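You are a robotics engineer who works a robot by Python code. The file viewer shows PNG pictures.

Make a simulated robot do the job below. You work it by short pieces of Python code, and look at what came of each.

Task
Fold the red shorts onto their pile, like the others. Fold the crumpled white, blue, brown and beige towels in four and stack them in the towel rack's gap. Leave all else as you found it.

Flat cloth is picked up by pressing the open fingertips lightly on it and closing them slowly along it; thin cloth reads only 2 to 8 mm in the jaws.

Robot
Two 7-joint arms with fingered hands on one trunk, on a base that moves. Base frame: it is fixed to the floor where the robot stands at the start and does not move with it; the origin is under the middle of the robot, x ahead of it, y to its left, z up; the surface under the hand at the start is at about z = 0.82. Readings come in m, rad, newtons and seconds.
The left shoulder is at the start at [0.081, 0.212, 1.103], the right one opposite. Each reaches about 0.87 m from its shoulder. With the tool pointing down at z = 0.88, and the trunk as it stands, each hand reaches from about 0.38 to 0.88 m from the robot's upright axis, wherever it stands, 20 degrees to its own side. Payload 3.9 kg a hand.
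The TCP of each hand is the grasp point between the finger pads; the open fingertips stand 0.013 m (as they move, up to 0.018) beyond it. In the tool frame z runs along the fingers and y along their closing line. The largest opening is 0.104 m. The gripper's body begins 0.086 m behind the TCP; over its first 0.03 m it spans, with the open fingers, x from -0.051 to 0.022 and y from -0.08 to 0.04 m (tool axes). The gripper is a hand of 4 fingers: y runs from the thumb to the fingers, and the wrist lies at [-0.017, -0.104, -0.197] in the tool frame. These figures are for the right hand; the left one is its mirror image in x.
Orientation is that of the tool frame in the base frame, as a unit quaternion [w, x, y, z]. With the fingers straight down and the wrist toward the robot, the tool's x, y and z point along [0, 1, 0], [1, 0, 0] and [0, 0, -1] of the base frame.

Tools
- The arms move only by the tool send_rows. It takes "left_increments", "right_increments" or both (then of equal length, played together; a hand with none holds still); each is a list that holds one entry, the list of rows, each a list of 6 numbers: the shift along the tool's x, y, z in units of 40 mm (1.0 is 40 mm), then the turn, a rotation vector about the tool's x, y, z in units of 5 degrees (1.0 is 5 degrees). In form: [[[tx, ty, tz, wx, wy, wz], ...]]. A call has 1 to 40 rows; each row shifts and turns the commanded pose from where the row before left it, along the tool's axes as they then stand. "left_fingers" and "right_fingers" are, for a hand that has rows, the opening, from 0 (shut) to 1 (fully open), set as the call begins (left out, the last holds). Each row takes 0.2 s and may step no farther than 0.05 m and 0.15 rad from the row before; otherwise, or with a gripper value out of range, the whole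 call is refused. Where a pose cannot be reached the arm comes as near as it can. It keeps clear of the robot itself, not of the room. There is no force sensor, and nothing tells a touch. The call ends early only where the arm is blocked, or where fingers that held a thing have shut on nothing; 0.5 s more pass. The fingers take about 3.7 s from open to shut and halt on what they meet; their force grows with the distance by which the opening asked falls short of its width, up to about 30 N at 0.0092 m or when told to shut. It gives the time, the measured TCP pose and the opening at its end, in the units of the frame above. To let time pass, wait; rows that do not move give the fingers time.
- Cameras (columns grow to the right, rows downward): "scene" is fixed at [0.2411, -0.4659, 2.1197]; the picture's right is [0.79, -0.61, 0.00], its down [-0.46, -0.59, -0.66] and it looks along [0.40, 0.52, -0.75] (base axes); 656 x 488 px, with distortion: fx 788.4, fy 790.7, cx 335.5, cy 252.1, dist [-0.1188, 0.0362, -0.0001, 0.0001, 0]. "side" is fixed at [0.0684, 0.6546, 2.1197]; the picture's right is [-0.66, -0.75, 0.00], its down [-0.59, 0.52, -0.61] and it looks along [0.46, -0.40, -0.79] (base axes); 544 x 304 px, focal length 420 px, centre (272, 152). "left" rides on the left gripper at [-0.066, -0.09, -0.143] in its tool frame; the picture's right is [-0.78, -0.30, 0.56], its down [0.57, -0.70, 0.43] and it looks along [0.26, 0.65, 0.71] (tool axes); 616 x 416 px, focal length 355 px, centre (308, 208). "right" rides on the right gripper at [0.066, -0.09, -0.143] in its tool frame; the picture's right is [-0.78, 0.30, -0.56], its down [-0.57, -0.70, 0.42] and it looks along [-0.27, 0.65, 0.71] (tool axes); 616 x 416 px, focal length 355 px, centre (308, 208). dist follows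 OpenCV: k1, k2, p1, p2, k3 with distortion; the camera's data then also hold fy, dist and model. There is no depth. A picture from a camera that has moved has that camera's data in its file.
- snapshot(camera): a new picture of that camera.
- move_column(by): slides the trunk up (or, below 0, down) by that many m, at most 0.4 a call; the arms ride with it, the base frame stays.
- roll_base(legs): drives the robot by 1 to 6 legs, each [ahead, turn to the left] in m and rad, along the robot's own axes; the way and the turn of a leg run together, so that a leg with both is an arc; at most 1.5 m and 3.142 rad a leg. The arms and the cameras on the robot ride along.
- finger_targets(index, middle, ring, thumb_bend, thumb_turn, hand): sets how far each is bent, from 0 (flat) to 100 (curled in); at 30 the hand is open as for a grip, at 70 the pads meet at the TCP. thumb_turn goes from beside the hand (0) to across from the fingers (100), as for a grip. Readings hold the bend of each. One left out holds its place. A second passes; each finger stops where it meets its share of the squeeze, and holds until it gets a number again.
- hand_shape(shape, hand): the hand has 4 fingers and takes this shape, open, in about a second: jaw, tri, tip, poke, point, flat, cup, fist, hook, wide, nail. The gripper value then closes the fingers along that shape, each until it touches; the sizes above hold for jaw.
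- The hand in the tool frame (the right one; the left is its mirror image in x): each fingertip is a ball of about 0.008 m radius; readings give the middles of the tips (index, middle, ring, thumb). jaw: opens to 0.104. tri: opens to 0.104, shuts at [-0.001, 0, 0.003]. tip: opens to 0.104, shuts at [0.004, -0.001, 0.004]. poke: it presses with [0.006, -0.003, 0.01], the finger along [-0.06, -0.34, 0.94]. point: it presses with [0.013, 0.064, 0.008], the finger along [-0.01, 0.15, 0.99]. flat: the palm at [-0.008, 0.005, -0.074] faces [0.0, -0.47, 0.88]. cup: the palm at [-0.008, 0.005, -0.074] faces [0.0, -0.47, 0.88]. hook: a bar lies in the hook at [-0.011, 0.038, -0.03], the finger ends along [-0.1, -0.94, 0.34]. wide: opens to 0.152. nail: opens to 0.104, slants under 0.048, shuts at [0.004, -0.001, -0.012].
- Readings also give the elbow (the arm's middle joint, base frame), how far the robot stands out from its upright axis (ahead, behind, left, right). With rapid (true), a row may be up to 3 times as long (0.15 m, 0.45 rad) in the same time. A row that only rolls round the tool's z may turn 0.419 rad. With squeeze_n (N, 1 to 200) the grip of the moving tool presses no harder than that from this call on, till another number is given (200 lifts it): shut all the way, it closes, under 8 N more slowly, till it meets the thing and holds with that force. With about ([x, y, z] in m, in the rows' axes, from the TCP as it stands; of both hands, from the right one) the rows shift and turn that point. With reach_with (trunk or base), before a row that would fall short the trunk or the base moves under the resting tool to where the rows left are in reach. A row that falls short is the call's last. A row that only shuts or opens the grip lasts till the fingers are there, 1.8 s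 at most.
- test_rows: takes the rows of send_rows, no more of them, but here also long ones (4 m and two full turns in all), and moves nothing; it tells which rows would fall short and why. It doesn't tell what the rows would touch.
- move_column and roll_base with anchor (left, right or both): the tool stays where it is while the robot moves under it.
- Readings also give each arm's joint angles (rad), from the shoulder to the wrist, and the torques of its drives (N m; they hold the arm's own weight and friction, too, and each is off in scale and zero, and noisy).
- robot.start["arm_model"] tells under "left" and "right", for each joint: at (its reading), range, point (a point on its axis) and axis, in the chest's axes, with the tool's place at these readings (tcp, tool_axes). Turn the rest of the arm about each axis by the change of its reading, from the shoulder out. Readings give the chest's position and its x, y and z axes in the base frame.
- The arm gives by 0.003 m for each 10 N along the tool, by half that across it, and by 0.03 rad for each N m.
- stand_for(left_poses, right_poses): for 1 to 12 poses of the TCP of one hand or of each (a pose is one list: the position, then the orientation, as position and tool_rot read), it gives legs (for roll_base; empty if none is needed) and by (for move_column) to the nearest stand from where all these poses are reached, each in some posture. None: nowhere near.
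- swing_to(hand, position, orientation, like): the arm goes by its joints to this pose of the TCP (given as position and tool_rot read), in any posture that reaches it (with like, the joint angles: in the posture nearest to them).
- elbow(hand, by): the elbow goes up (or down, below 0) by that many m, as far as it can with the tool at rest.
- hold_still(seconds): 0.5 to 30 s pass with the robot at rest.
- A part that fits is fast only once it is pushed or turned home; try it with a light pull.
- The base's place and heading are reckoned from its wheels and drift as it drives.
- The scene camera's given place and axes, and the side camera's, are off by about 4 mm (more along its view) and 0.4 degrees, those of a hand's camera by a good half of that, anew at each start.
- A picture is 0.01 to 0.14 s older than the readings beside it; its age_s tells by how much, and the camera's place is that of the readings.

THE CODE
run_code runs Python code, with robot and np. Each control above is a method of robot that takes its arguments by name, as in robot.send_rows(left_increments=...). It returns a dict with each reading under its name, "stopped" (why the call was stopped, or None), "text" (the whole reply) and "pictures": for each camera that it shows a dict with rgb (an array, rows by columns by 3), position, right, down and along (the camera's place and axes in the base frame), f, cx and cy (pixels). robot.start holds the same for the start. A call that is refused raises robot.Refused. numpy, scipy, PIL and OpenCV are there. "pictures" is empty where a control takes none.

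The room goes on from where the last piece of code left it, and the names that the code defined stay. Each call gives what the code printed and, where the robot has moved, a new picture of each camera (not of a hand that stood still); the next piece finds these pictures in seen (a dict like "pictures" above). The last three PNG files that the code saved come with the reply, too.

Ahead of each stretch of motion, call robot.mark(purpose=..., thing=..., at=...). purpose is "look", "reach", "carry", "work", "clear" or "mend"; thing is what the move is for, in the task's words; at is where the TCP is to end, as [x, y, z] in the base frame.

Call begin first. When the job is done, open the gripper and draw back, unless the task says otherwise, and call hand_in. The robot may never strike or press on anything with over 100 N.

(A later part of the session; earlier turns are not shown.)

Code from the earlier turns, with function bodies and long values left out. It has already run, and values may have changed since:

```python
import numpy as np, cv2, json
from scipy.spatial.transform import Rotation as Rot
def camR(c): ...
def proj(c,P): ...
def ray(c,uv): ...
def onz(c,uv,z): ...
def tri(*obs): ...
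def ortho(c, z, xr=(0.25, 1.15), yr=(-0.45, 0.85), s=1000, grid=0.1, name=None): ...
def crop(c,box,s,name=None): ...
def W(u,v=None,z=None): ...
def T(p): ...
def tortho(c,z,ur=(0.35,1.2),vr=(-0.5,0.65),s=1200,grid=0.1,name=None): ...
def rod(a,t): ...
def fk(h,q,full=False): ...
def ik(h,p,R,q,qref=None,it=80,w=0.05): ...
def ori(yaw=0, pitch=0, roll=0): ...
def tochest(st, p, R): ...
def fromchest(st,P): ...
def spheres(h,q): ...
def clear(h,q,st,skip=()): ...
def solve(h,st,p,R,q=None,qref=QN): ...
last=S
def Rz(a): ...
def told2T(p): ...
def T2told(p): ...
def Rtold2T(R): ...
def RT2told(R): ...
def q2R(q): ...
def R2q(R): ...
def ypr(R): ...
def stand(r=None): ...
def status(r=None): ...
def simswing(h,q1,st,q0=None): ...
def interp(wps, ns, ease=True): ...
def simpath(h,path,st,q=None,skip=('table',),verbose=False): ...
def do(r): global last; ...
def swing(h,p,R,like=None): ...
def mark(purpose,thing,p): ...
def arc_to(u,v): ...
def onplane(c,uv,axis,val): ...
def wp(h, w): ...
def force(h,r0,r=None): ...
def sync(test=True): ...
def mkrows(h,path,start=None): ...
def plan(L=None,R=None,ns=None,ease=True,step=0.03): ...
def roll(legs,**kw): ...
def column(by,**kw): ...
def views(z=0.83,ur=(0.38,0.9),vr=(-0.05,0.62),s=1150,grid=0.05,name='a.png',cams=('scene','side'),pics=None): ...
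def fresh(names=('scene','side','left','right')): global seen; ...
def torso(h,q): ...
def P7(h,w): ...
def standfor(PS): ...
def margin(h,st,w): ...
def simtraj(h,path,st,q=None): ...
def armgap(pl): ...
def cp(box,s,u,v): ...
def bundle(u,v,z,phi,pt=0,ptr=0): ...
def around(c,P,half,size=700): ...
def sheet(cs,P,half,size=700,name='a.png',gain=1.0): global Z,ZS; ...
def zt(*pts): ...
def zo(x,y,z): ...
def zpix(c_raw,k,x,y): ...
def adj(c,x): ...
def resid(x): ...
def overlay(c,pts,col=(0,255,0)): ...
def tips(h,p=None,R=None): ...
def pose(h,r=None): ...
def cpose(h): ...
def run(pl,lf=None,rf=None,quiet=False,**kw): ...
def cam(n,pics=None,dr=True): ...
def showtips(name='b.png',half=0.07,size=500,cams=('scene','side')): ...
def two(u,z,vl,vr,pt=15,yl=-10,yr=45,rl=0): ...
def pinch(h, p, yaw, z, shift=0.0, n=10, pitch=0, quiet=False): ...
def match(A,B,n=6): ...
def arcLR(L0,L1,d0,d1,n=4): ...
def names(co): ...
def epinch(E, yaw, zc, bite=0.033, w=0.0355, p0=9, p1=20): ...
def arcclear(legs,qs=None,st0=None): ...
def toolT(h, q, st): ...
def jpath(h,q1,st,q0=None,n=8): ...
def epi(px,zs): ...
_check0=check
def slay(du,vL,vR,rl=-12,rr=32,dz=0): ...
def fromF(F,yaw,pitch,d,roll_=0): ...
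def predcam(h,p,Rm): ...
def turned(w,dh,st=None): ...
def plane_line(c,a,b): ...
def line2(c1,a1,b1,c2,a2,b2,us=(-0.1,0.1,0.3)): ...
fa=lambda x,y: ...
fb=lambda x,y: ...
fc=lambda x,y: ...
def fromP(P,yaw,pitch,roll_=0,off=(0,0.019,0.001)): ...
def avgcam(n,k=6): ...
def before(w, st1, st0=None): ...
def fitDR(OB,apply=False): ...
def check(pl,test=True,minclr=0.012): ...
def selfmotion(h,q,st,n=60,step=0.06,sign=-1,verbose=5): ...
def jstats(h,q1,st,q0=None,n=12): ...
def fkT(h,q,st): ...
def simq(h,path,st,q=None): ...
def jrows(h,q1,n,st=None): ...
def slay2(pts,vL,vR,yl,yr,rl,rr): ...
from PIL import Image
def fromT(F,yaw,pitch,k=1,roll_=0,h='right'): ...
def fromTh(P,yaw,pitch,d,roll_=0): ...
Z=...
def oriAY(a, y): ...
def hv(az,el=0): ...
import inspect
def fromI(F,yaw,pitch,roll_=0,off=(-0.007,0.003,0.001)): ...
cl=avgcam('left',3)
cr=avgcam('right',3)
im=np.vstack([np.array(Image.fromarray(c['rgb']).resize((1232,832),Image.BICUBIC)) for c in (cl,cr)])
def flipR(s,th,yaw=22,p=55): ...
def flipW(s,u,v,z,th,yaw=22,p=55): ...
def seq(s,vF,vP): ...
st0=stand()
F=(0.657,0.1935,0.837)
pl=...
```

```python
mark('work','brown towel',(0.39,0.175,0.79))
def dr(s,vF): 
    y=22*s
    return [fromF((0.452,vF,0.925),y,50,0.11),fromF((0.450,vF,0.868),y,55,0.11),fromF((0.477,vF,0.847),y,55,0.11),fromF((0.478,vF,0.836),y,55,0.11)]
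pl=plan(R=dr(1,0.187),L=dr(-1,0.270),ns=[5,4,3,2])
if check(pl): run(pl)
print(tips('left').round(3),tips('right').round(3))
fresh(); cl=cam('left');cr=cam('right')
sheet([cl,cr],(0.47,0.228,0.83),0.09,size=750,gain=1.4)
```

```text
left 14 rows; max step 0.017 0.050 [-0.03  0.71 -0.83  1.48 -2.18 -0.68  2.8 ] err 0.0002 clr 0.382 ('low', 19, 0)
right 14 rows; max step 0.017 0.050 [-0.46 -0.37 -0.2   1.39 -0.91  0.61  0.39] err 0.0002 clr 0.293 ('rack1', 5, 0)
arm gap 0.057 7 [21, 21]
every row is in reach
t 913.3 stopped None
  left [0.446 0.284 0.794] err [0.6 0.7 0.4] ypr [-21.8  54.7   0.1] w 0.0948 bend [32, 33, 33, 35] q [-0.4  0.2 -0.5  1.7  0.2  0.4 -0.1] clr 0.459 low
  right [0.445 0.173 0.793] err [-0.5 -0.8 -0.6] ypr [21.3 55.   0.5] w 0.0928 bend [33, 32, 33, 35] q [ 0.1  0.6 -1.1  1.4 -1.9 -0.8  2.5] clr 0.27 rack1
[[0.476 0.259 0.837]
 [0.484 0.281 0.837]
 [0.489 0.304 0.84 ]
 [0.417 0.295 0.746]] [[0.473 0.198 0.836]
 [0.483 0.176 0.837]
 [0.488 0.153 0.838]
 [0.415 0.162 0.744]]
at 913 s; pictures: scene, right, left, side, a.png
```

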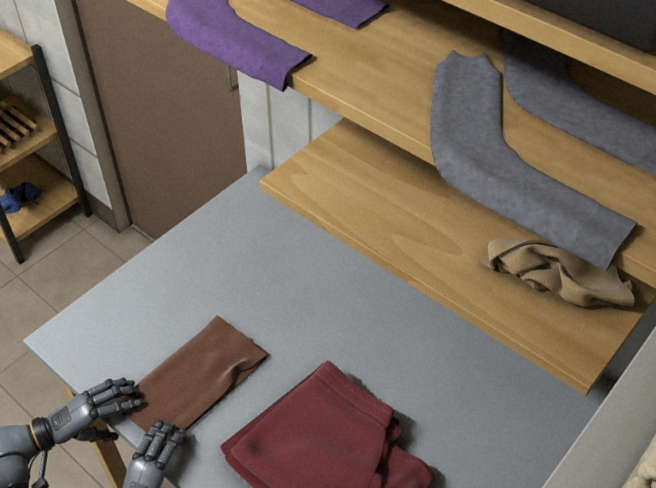

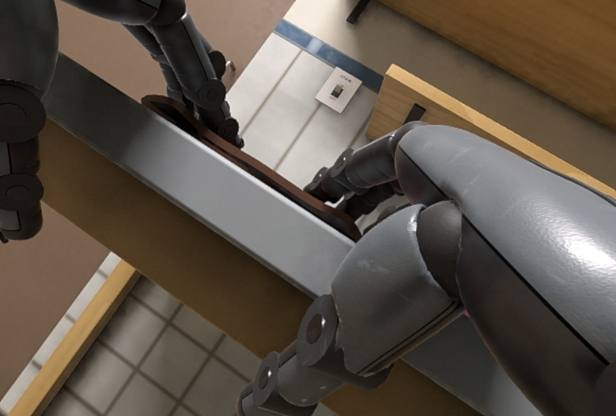

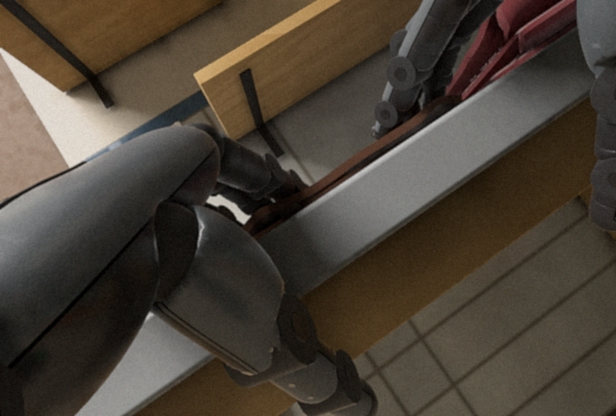

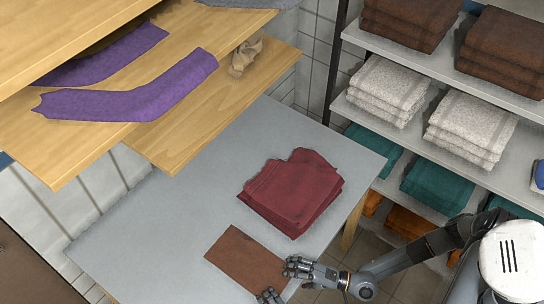

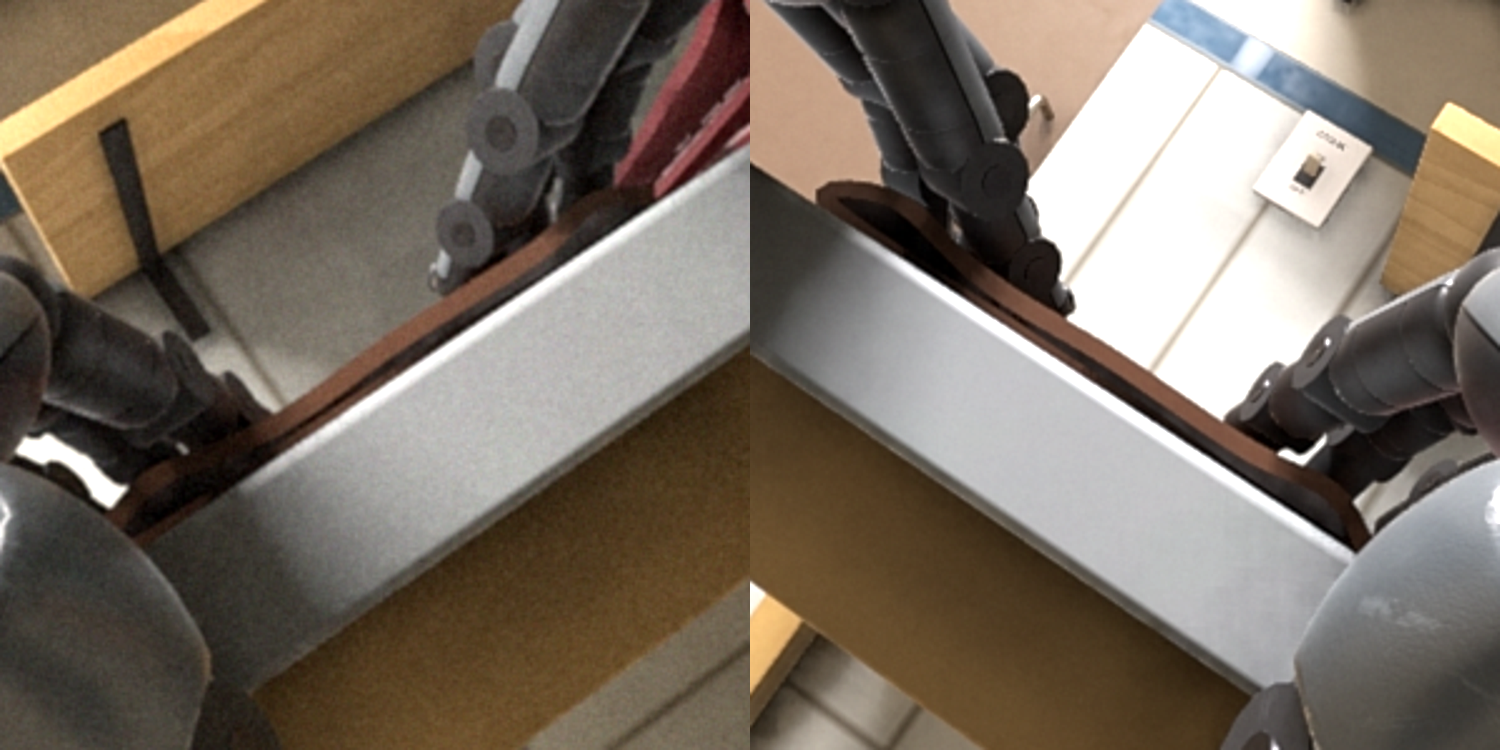

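```python
pl=plan(R=[fromF((0.477,0.187,0.8345),22,55,0.11),fromF((0.417,0.187,0.8345),22,55,0.11)],L=[fromF((0.477,0.270,0.8345),-22,55,0.11),fromF((0.417,0.270,0.8345),-22,55,0.11)],ns=[1,8])
if check(pl): run(pl)
print(tips('left').round(3),tips('right').round(3))
fresh(); cl=cam('left');cr=cam('right')
sheet([cl,cr],(0.40,0.228,0.82),0.09,size=750,gain=1.4)
views(z=0.833,ur=(0.33,0.75),vr=(0.02,0.44),s=1500,name='b.png')
```

```text
left 9 rows; max step 0.010 0.000 [-0.56  0.25 -0.54  1.75  0.12  0.46 -0.15] err 0.0001 clr 0.467 ('low', 19, 0)
right 9 rows; max step 0.010 0.000 [ 0.    0.62 -1.09  1.51 -1.97 -0.84  2.48] err 0.0001 clr 0.26 ('rack1', 5, 7)
arm gap 0.057 0 [21, 21]
every row is in reach
t 915.6 stopped None
  left [0.385 0.284 0.792] err [0.1 0.8 0.7] ypr [-21.9  54.6   0.2] w 0.0948 bend [32, 32, 33, 35] q [-0.5  0.3 -0.5  1.8  0.1  0.4 -0.1] clr 0.511 low
  right [0.385 0.173 0.791] err [-0.1 -0.5 -0.8] ypr [21.5 55.   0.5] w 0.0928 bend [33, 32, 33, 35] q [ 0.   0.6 -1.1  1.5 -2.  -0.8  2.5] clr 0.26 rack1
[[0.413 0.26  0.836]
 [0.422 0.281 0.837]
 [0.428 0.304 0.838]
 [0.356 0.295 0.744]] [[0.412 0.197 0.836]
 [0.423 0.176 0.835]
 [0.428 0.154 0.837]
 [0.355 0.162 0.742]]
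at 916 s; pictures: scene, right, left, side, a.png, b.png
```

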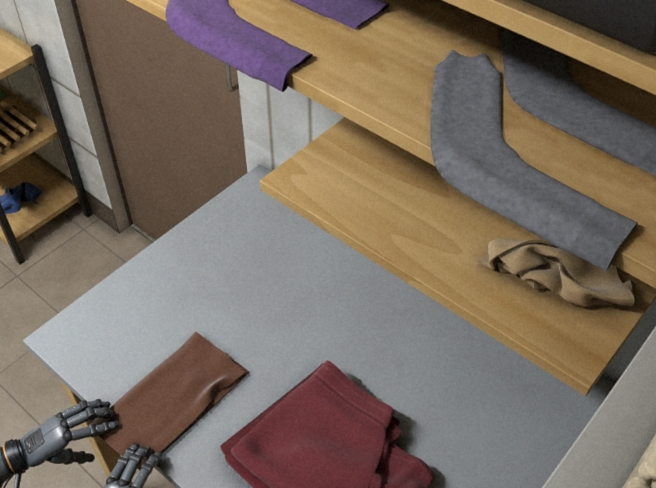

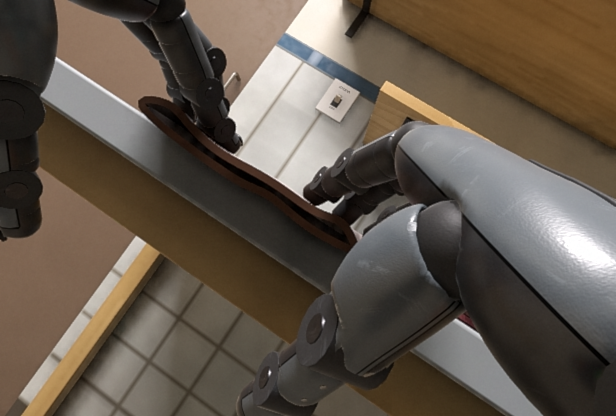

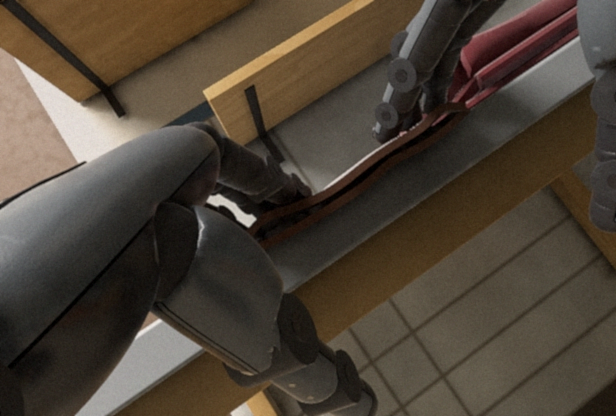

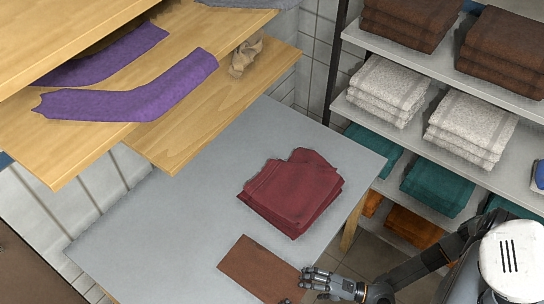

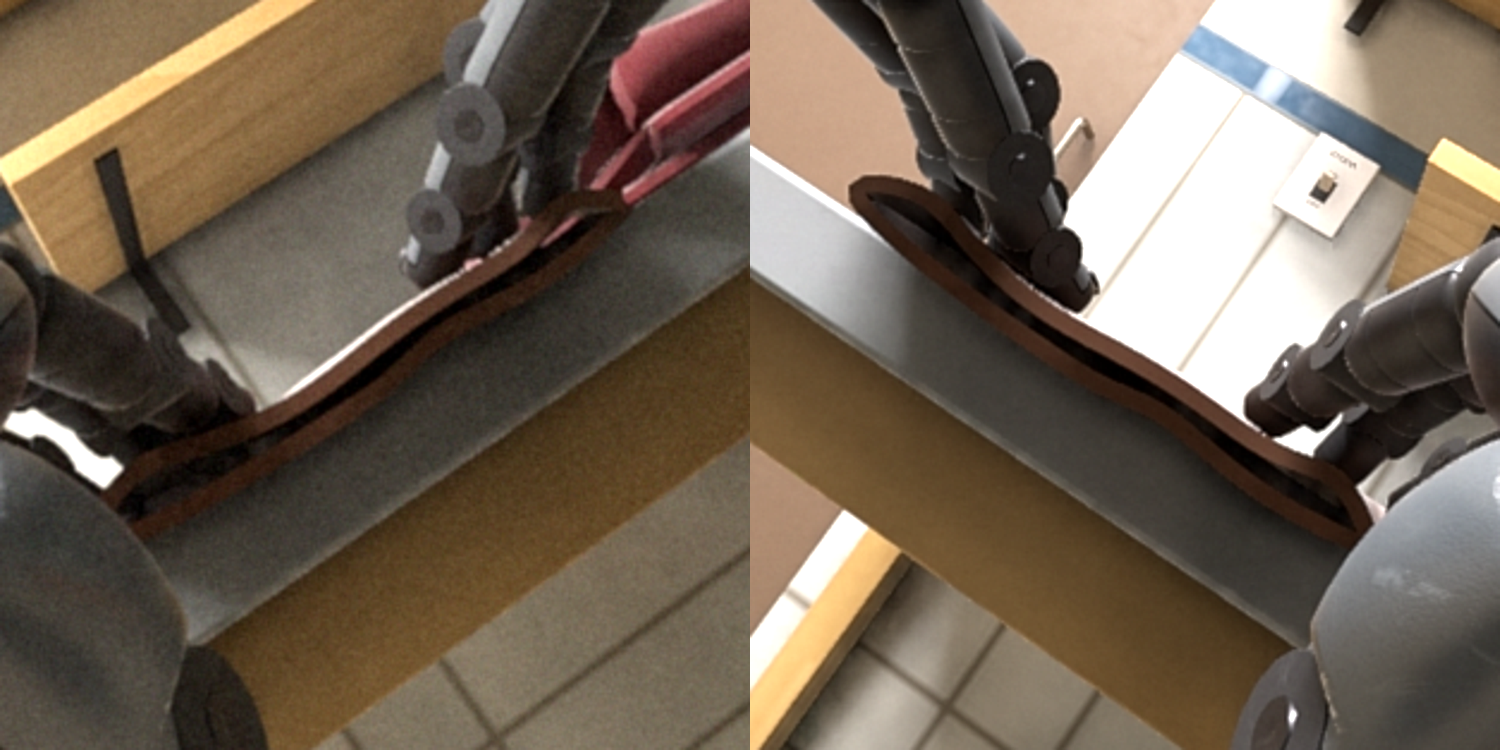

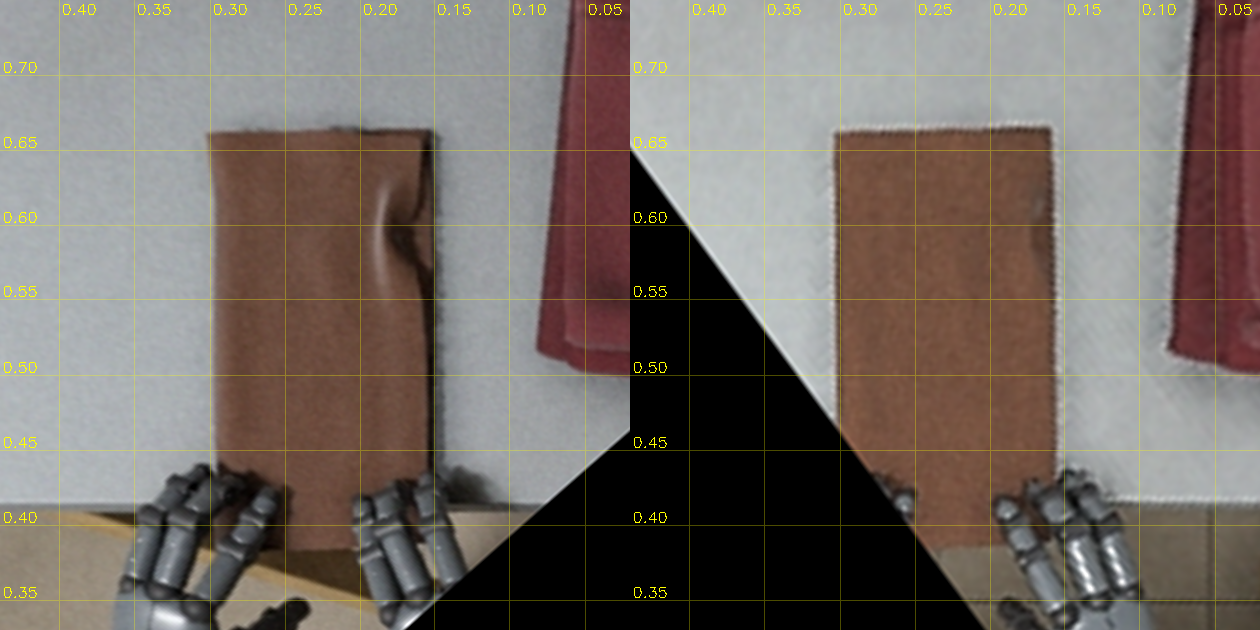

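```python
print('right corner',zt((628,208),(1372,535)))
match([(135,530),(250,470),(370,405),(430,345),(530,290),(628,212)],[(852,205),(920,270),(1000,335),(1100,390),(1180,440),(1250,495),(1345,545)],n=2)
print('table edge L',[onplane(Z[0],p,2,0.822).round(3) for p in [(740,155)]], 'R',[onplane(Z[1],(p[0]-750,p[1]),2,0.822).round(3) for p in [(760,158)]])
match([(200,640),(745,265)],[(755,280),(1305,645)],n=3)
```

```text
right corner (array([0.386, 0.16 , 0.819]), array([0.001, 0.001]))
[135. 530.] [852. 205.] (array([0.376, 0.294, 0.818]), array([0.002, 0.002]))
[250. 470.] [852. 205.] (array([0.344, 0.271, 0.813]), array([0.001, 0.001]))
[250. 470.] [852. 205.] (array([0.344, 0.271, 0.813]), array([0.001, 0.001]))
[370. 405.] [878. 229.] (array([0.326, 0.253, 0.81 ]), array([0., 0.]))
[370. 405.] [878. 229.] (array([0.326, 0.253, 0.81 ]), array([0., 0.]))
[430. 345.] [852. 205.] (array([0.308, 0.246, 0.81 ]), array([0.001, 0.001]))
[430. 345.] [852. 205.] (array([0.308, 0.246, 0.81 ]), array([0.001, 0.001]))
[530. 290.] [852. 205.] (array([0.295, 0.237, 0.808]), array([0., 0.]))
[530. 290.] [852. 205.] (array([0.295, 0.237, 0.808]), array([0., 0.]))
[628. 212.] [852. 205.] (array([0.284, 0.23 , 0.808]), array([0.001, 0.001]))
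table edge L [array([0.495, 0.038, 0.822])] R [array([0.496, 0.42 , 0.822])]
[200. 640.] [1236.  599.] (array([-3.072,  0.082,  0.938]), array([0., 0.]))
[472. 452.] [1305.  645.] (array([0.634, 0.143, 0.782]), array([0., 0.]))
[745. 265.] [1305.  645.] (array([0.367, 0.161, 0.793]), array([0., 0.]))
at 916 s; pictures: none, as the robot has not moved
```

```python
def cl2(s,vP):
    y=22*s; o=lambda d,p:-s*(d-0.02)*np.cos(np.radians(p))*np.sin(np.radians(22))
    return [fromTh((u,vP+o(d,p),z),y,p,d) for u,z,p,d in [(0.374,0.770,57,0.097),(0.395,0.792,59,0.074),(0.399,0.819,58,0.046),(0.405,0.839,56,0.02),(0.405,0.839,56,0.02)]]
pl=plan(R=cl2(1,0.186),L=cl2(-1,0.270),ns=[3,4,5,5,2],ease=False)
mark('reach','brown towel',pl['right'][-1][0])
if check(pl): run(pl,lf=0,rf=0)
print(last['left_fingertips'],last['right_fingertips'])
fresh(); cl=cam('left');cr=cam('right')
sheet([cl,cr],(0.40,0.228,0.84),0.09,size=750,gain=1.6)
views(z=0.84,ur=(0.33,0.75),vr=(0.02,0.44),s=1500,name='b.png')
```

```text
left 19 rows; max step 0.009 0.012 [-0.56  0.21 -0.54  1.91  0.08  0.3  -0.15] err 0.0001 clr 0.469 ('low', 19, 16)
right 19 rows; max step 0.009 0.012 [ 0.    0.63 -1.03  1.66 -1.87 -0.74  2.33] err 0.0001 clr 0.257 ('rack1', 5, 14)
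arm gap 0.029 16 [21, 21]
every row is in reach
t 920.0 stopped None
  left [0.409 0.27  0.849] err [0.4 1.3 0.1] ypr [-21.5  56.   -0.4] w 0.0 bend [69, 71, 72, 69] q [-0.5  0.2 -0.5  1.9  0.1  0.3 -0.1] clr 0.464 low
  right [0.409 0.187 0.847] err [ 0.3 -0.5 -1.1] ypr [22.1 56.2 -0.2] w 0.0 bend [68, 70, 72, 68] q [-0.   0.6 -1.   1.7 -1.9 -0.7  2.3] clr 0.258 rack1
[[-0.0077, 0.0043, 0.0056], [0.0106, 0.0046, 0.0047], [0.0295, 0.0, 0.0011], [0.0007, -0.0125, 0.0035]] [[0.0062, 0.0042, 0.0045], [-0.0109, 0.0056, 0.005], [-0.0288, 0.0011, -0.0005], [0.0005, -0.0131, 0.0039]]
at 920 s; pictures: scene, right, left, side, a.png, b.png
```

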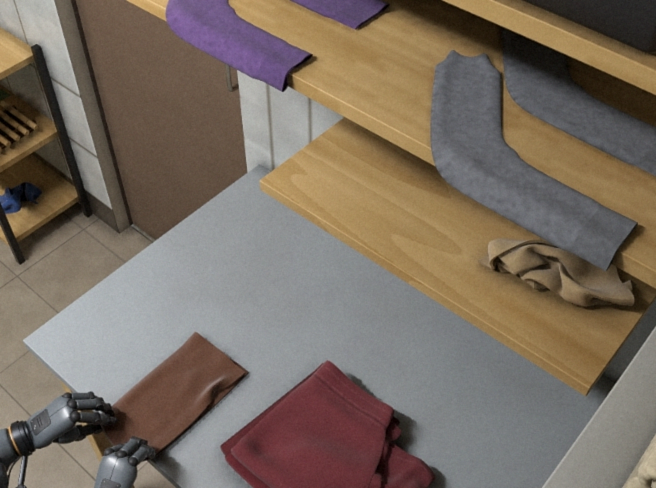

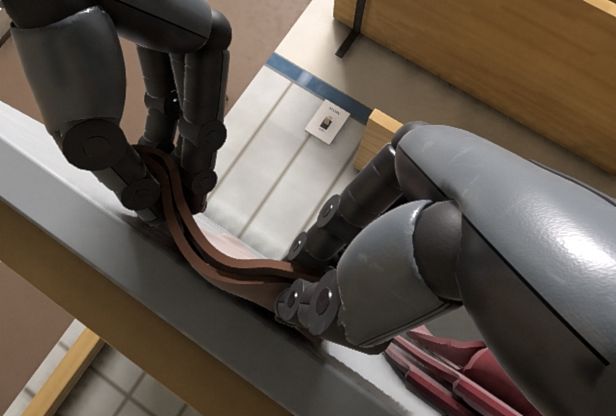

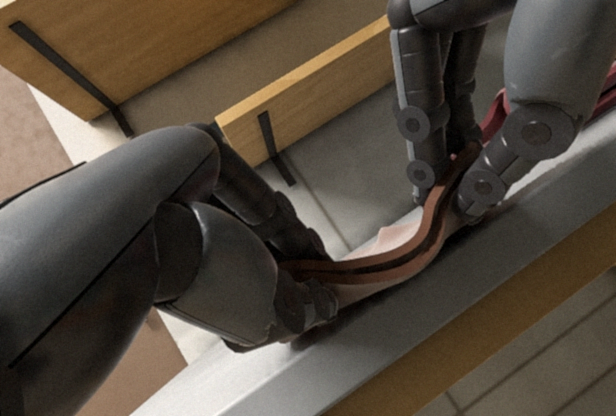

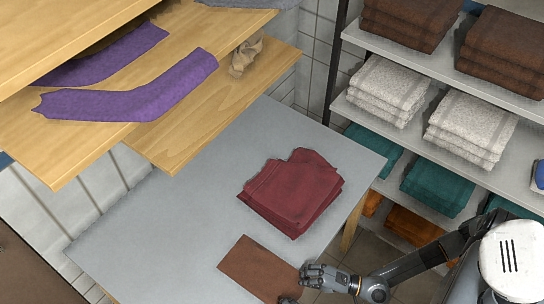

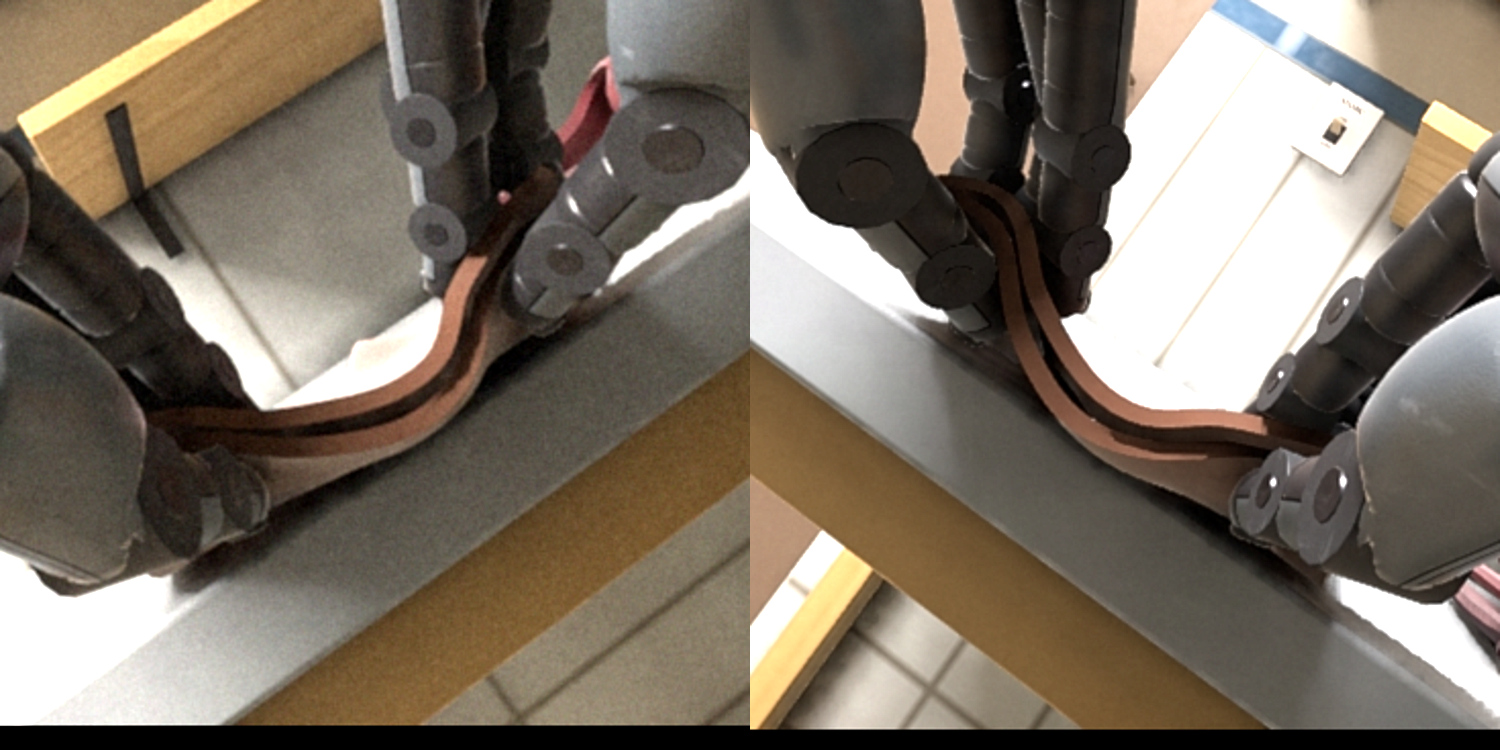

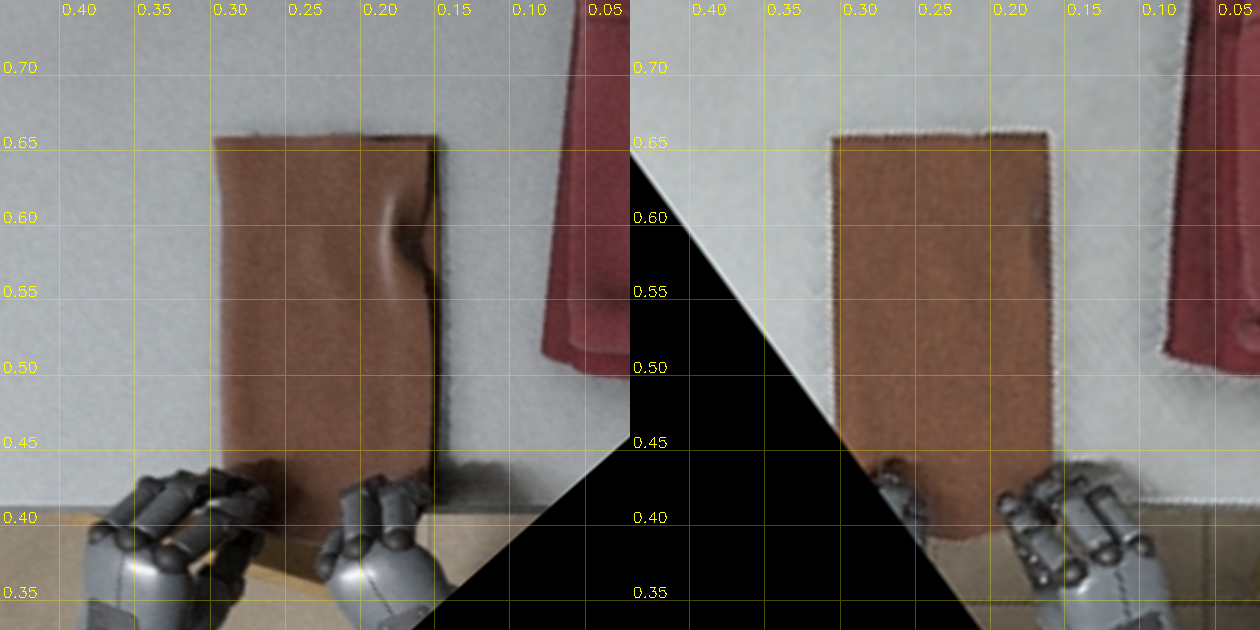

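```python
def fl(s,v):
    return [flipW(s,u,v+dv*s,z,th,22,56) for u,dv,z,th in [(0.425,0.002,0.880,12),(0.47,0,0.915,32),(0.525,0,0.930,50),(0.572,0,0.918,62),(0.604,0,0.890,68)]]
pl=plan(R=fl(1,0.181),L=fl(-1,0.274),ns=[4,5,5,4,4])
mark('work','brown towel',pl['right'][-1][0])
if check(pl): run(pl)
fresh(); cl=cam('left');cr=cam('right')
views(z=0.835,ur=(0.38,0.75),vr=(0.02,0.44),s=1500,name='a.png',cams=('scene','side','left','right'))
```

```text
left 22 rows; max step 0.013 0.073 [ 0.52  0.1  -0.16  1.44  0.44 -1.38  0.28] err 0.0 clr 0.221 ('low', 18, 21)
right 22 rows; max step 0.013 0.073 [ 0.81  0.51 -0.9   1.45  0.86 -1.02  0.84] err 0.0002 clr 0.214 ('low', 18, 21)
arm gap 0.031 0 [21, 21]
every row is in reach
t 924.9 stopped None
  left [0.604 0.274 0.889] err [ 0.3 -0.4 -0.8] ypr [-12.1  -9.8 -20.6] w 0.0 bend [70, 71, 72, 69] q [ 0.5  0.2 -0.3  1.4  0.6 -1.3  0.4] clr 0.216 low
  right [0.604 0.181 0.89 ] err [ 0.3 -0.  -0.3] ypr [12.4 -9.6 20.9] w 0.0 bend [69, 70, 72, 68] q [ 0.8  0.5 -0.9  1.4  0.9 -1.   0.8] clr 0.214 low
at 925 s; pictures: scene, right, left, side, a.png
```

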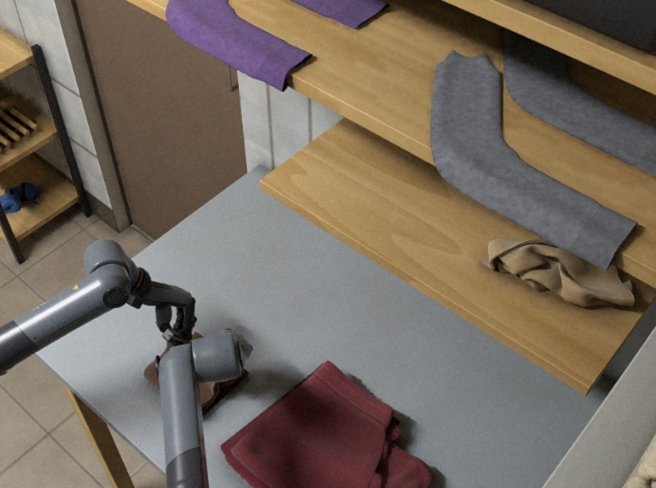

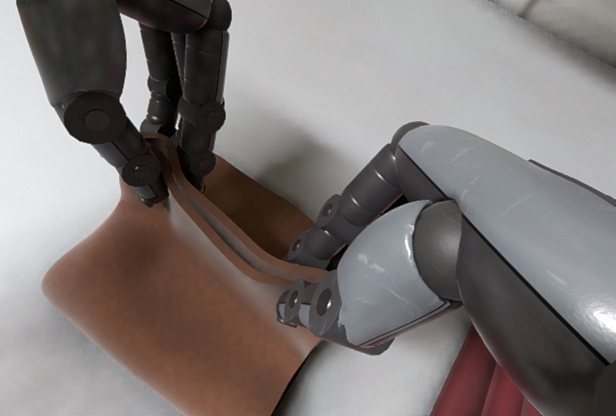

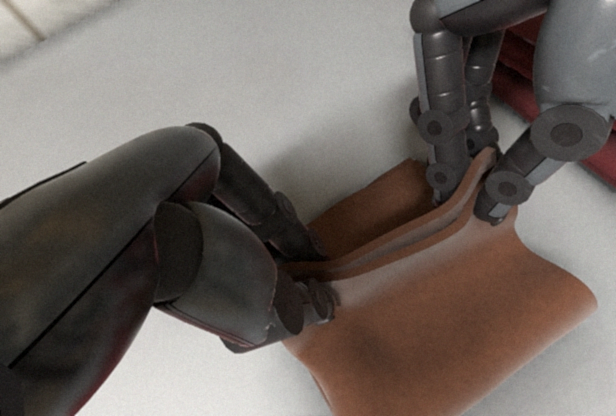

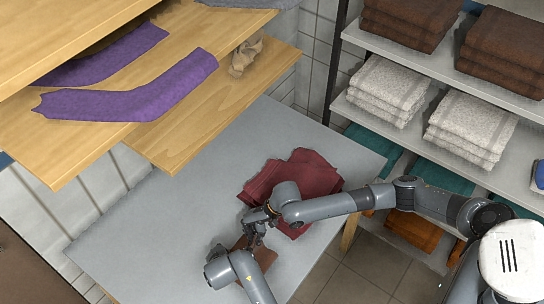

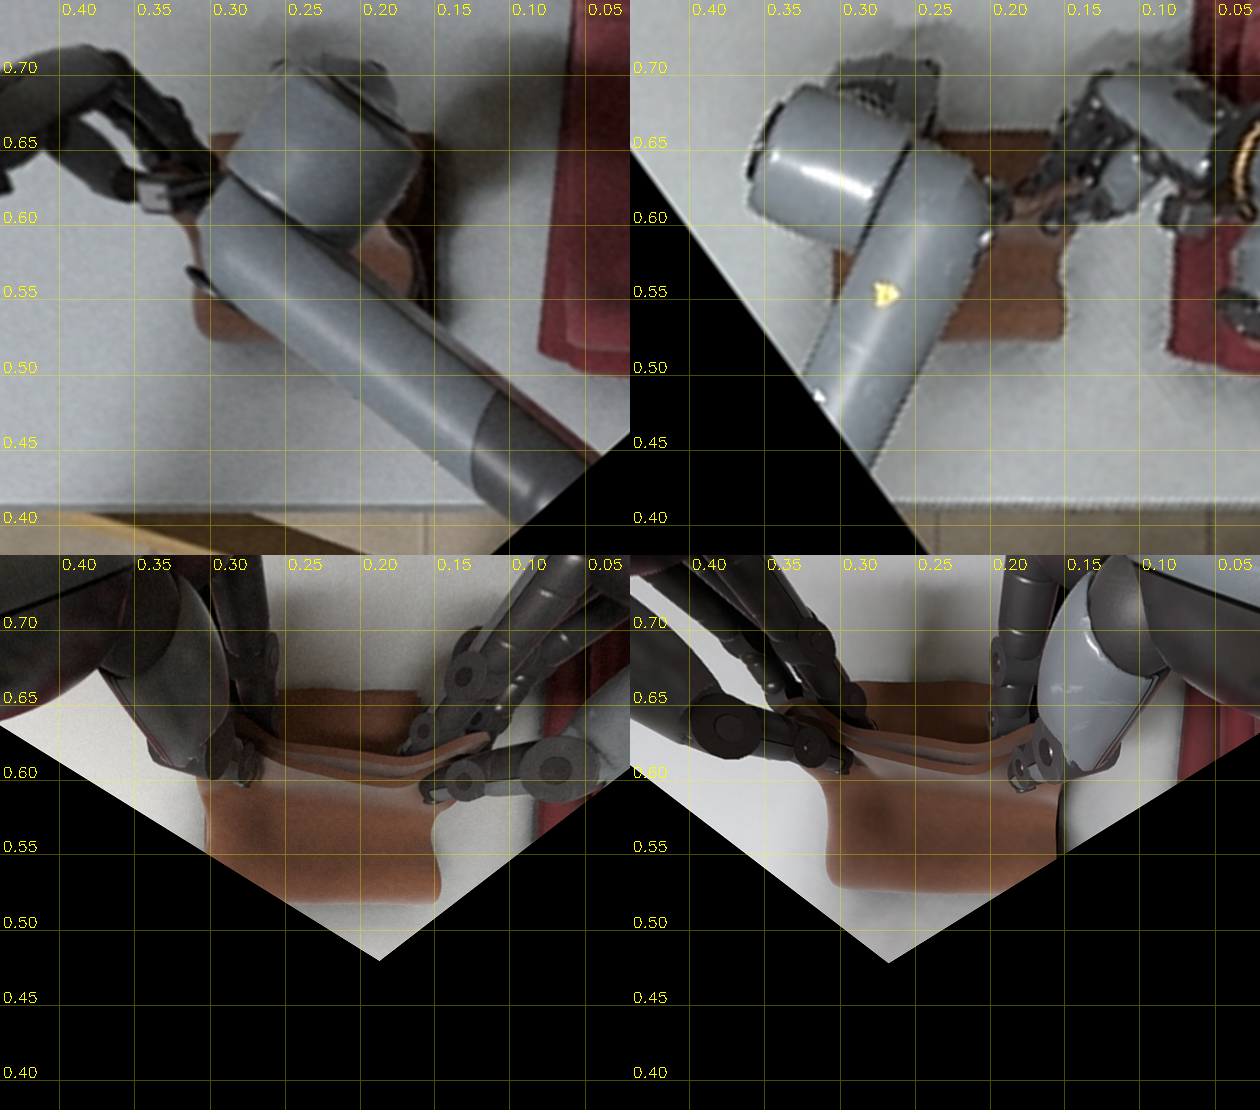

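```python
pl=plan(R=[flipW(1,0.625,0.181,0.869,72,22,56)],L=[flipW(-1,0.625,0.274,0.869,72,22,56)],ns=[4])
mark('work','brown towel',pl['right'][-1][0])
if check(pl): run(pl)
fresh(); cl=cam('left');cr=cam('right')
views(z=0.835,ur=(0.45,0.75),vr=(0.06,0.40),s=1900,name='a.png',cams=('scene','side','left','right'))
```

```text
left 4 rows; max step 0.009 0.022 [ 0.64  0.21 -0.29  1.25  0.62 -1.3   0.34] err 0.0001 clr 0.218 ('low', 18, 2)
right 4 rows; max step 0.009 0.022 [ 0.89  0.43 -0.91  1.22  0.98 -1.01  0.72] err 0.0 clr 0.188 ('low', 15, 3)
arm gap 0.041 0 [21, 21]
every row is in reach
t 926.1 stopped None
  left [0.625 0.274 0.868] err [-0.1  0.  -0.6] ypr [-12.2 -13.8 -21.2] w 0.0 bend [70, 71, 72, 69] q [ 0.7  0.2 -0.3  1.2  0.6 -1.3  0.3] clr 0.215 low
  right [0.625 0.181 0.869] err [ 0.4 -0.  -0.4] ypr [ 12.3 -13.7  21.5] w 0.0 bend [69, 70, 72, 68] q [ 0.9  0.4 -0.9  1.2  1.  -1.   0.7] clr 0.188 low
at 926 s; pictures: scene, right, left, side, a.png
```

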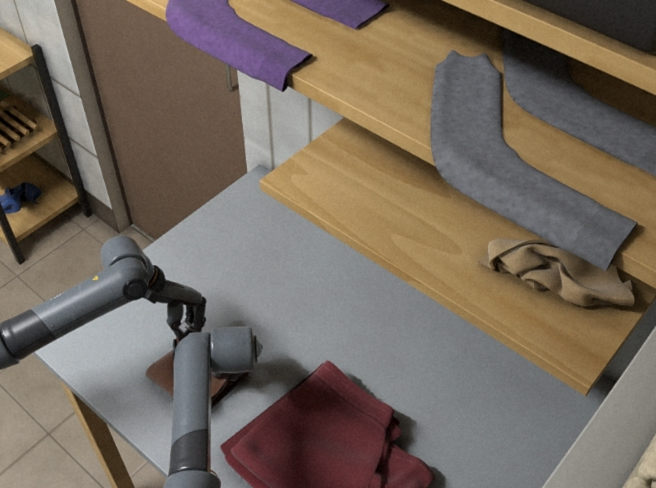

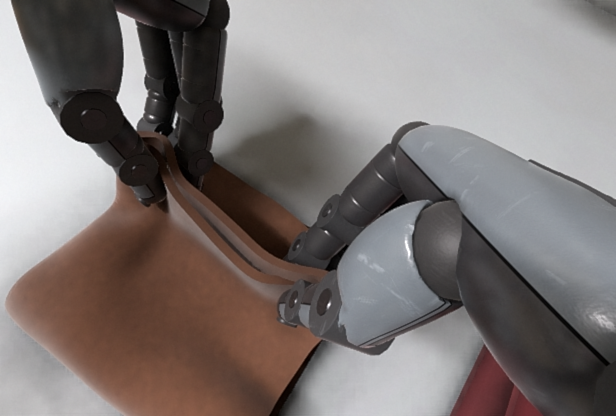

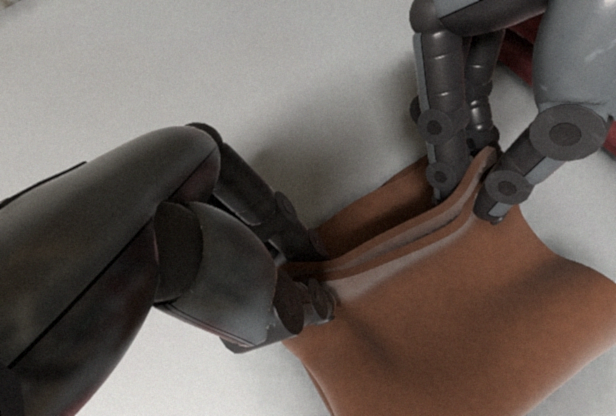

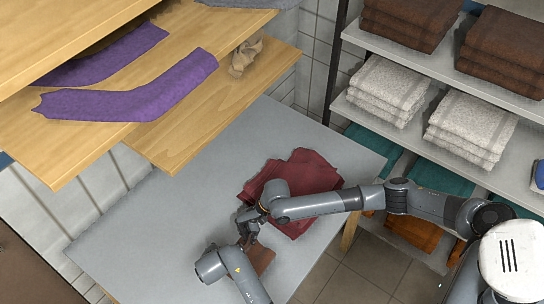

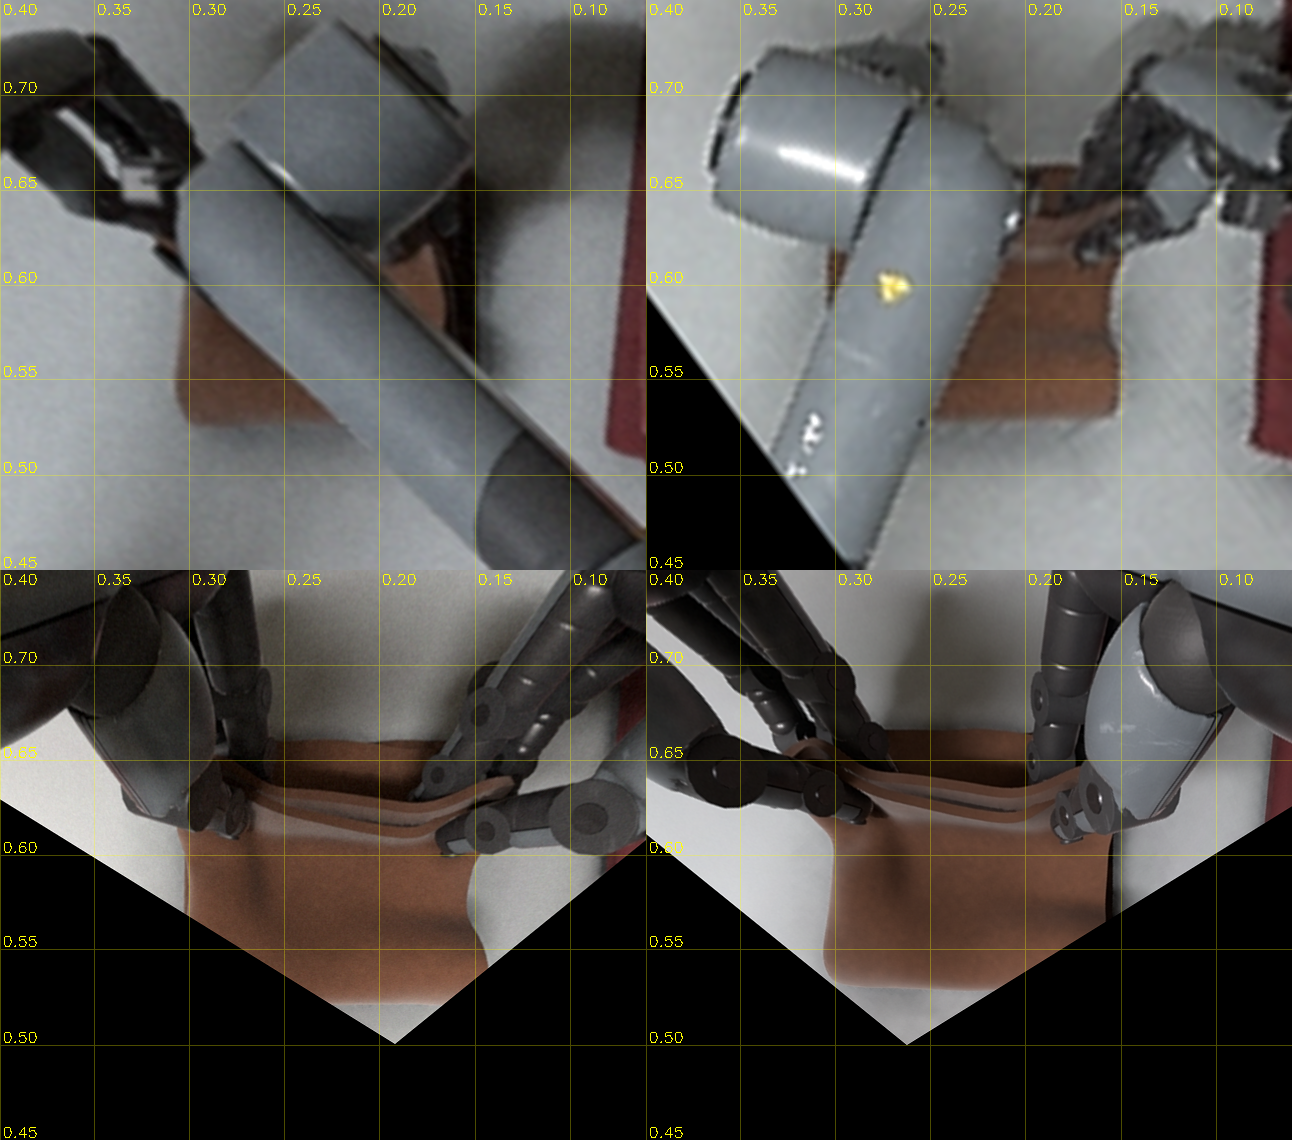

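```python
def rel(s,v): return [flipW(s,0.640,v,0.868,72,22,56),flipW(s,0.655,v-s*0.002,0.870,71,22,56),flipW(s,0.662,v-s*0.008,0.895,68,22,56),flipW(s,0.65,v-s*0.03,0.935,58,22,56)]
pl=plan(R=rel(1,0.181),L=rel(-1,0.274),ns=[4,4,3,4])
mark('clear','brown towel',pl['right'][-1][0])
if check(pl): run(pl,lf=0.45,rf=0.45)
fresh(); cl=cam('left');cr=cam('right')
views(z=0.845,ur=(0.45,0.75),vr=(0.06,0.40),s=1900,name='a.png',cams=('scene','side','left','right'))
```

```text
left 15 rows; max step 0.015 0.054 [ 0.58  0.28 -0.24  1.46  0.58 -1.23  0.3 ] err 0.0002 clr 0.174 ('low', 20, 14)
right 15 rows; max step 0.015 0.054 [ 0.84  0.57 -0.86  1.46  0.81 -0.94  0.78] err 0.0001 clr 0.159 ('low', 15, 9)
arm gap 0.041 0 [21, 21]
every row is in reach
t 930.2 stopped None
  left [0.65  0.304 0.935] err [ 0.1  0.5 -0.4] ypr [-11.8  -0.3 -18.3] w 0.0472 bend [52, 52, 52, 52] q [ 0.6  0.3 -0.2  1.4  0.6 -1.2  0.3] clr 0.171 low
  right [0.65  0.151 0.935] err [-0.1 -0.1 -0.4] ypr [12.1 -0.  18.9] w 0.0476 bend [52, 52, 52, 52] q [ 0.8  0.6 -0.9  1.5  0.8 -0.9  0.8] clr 0.16 low
at 930 s; pictures: scene, right, left, side, a.png
```

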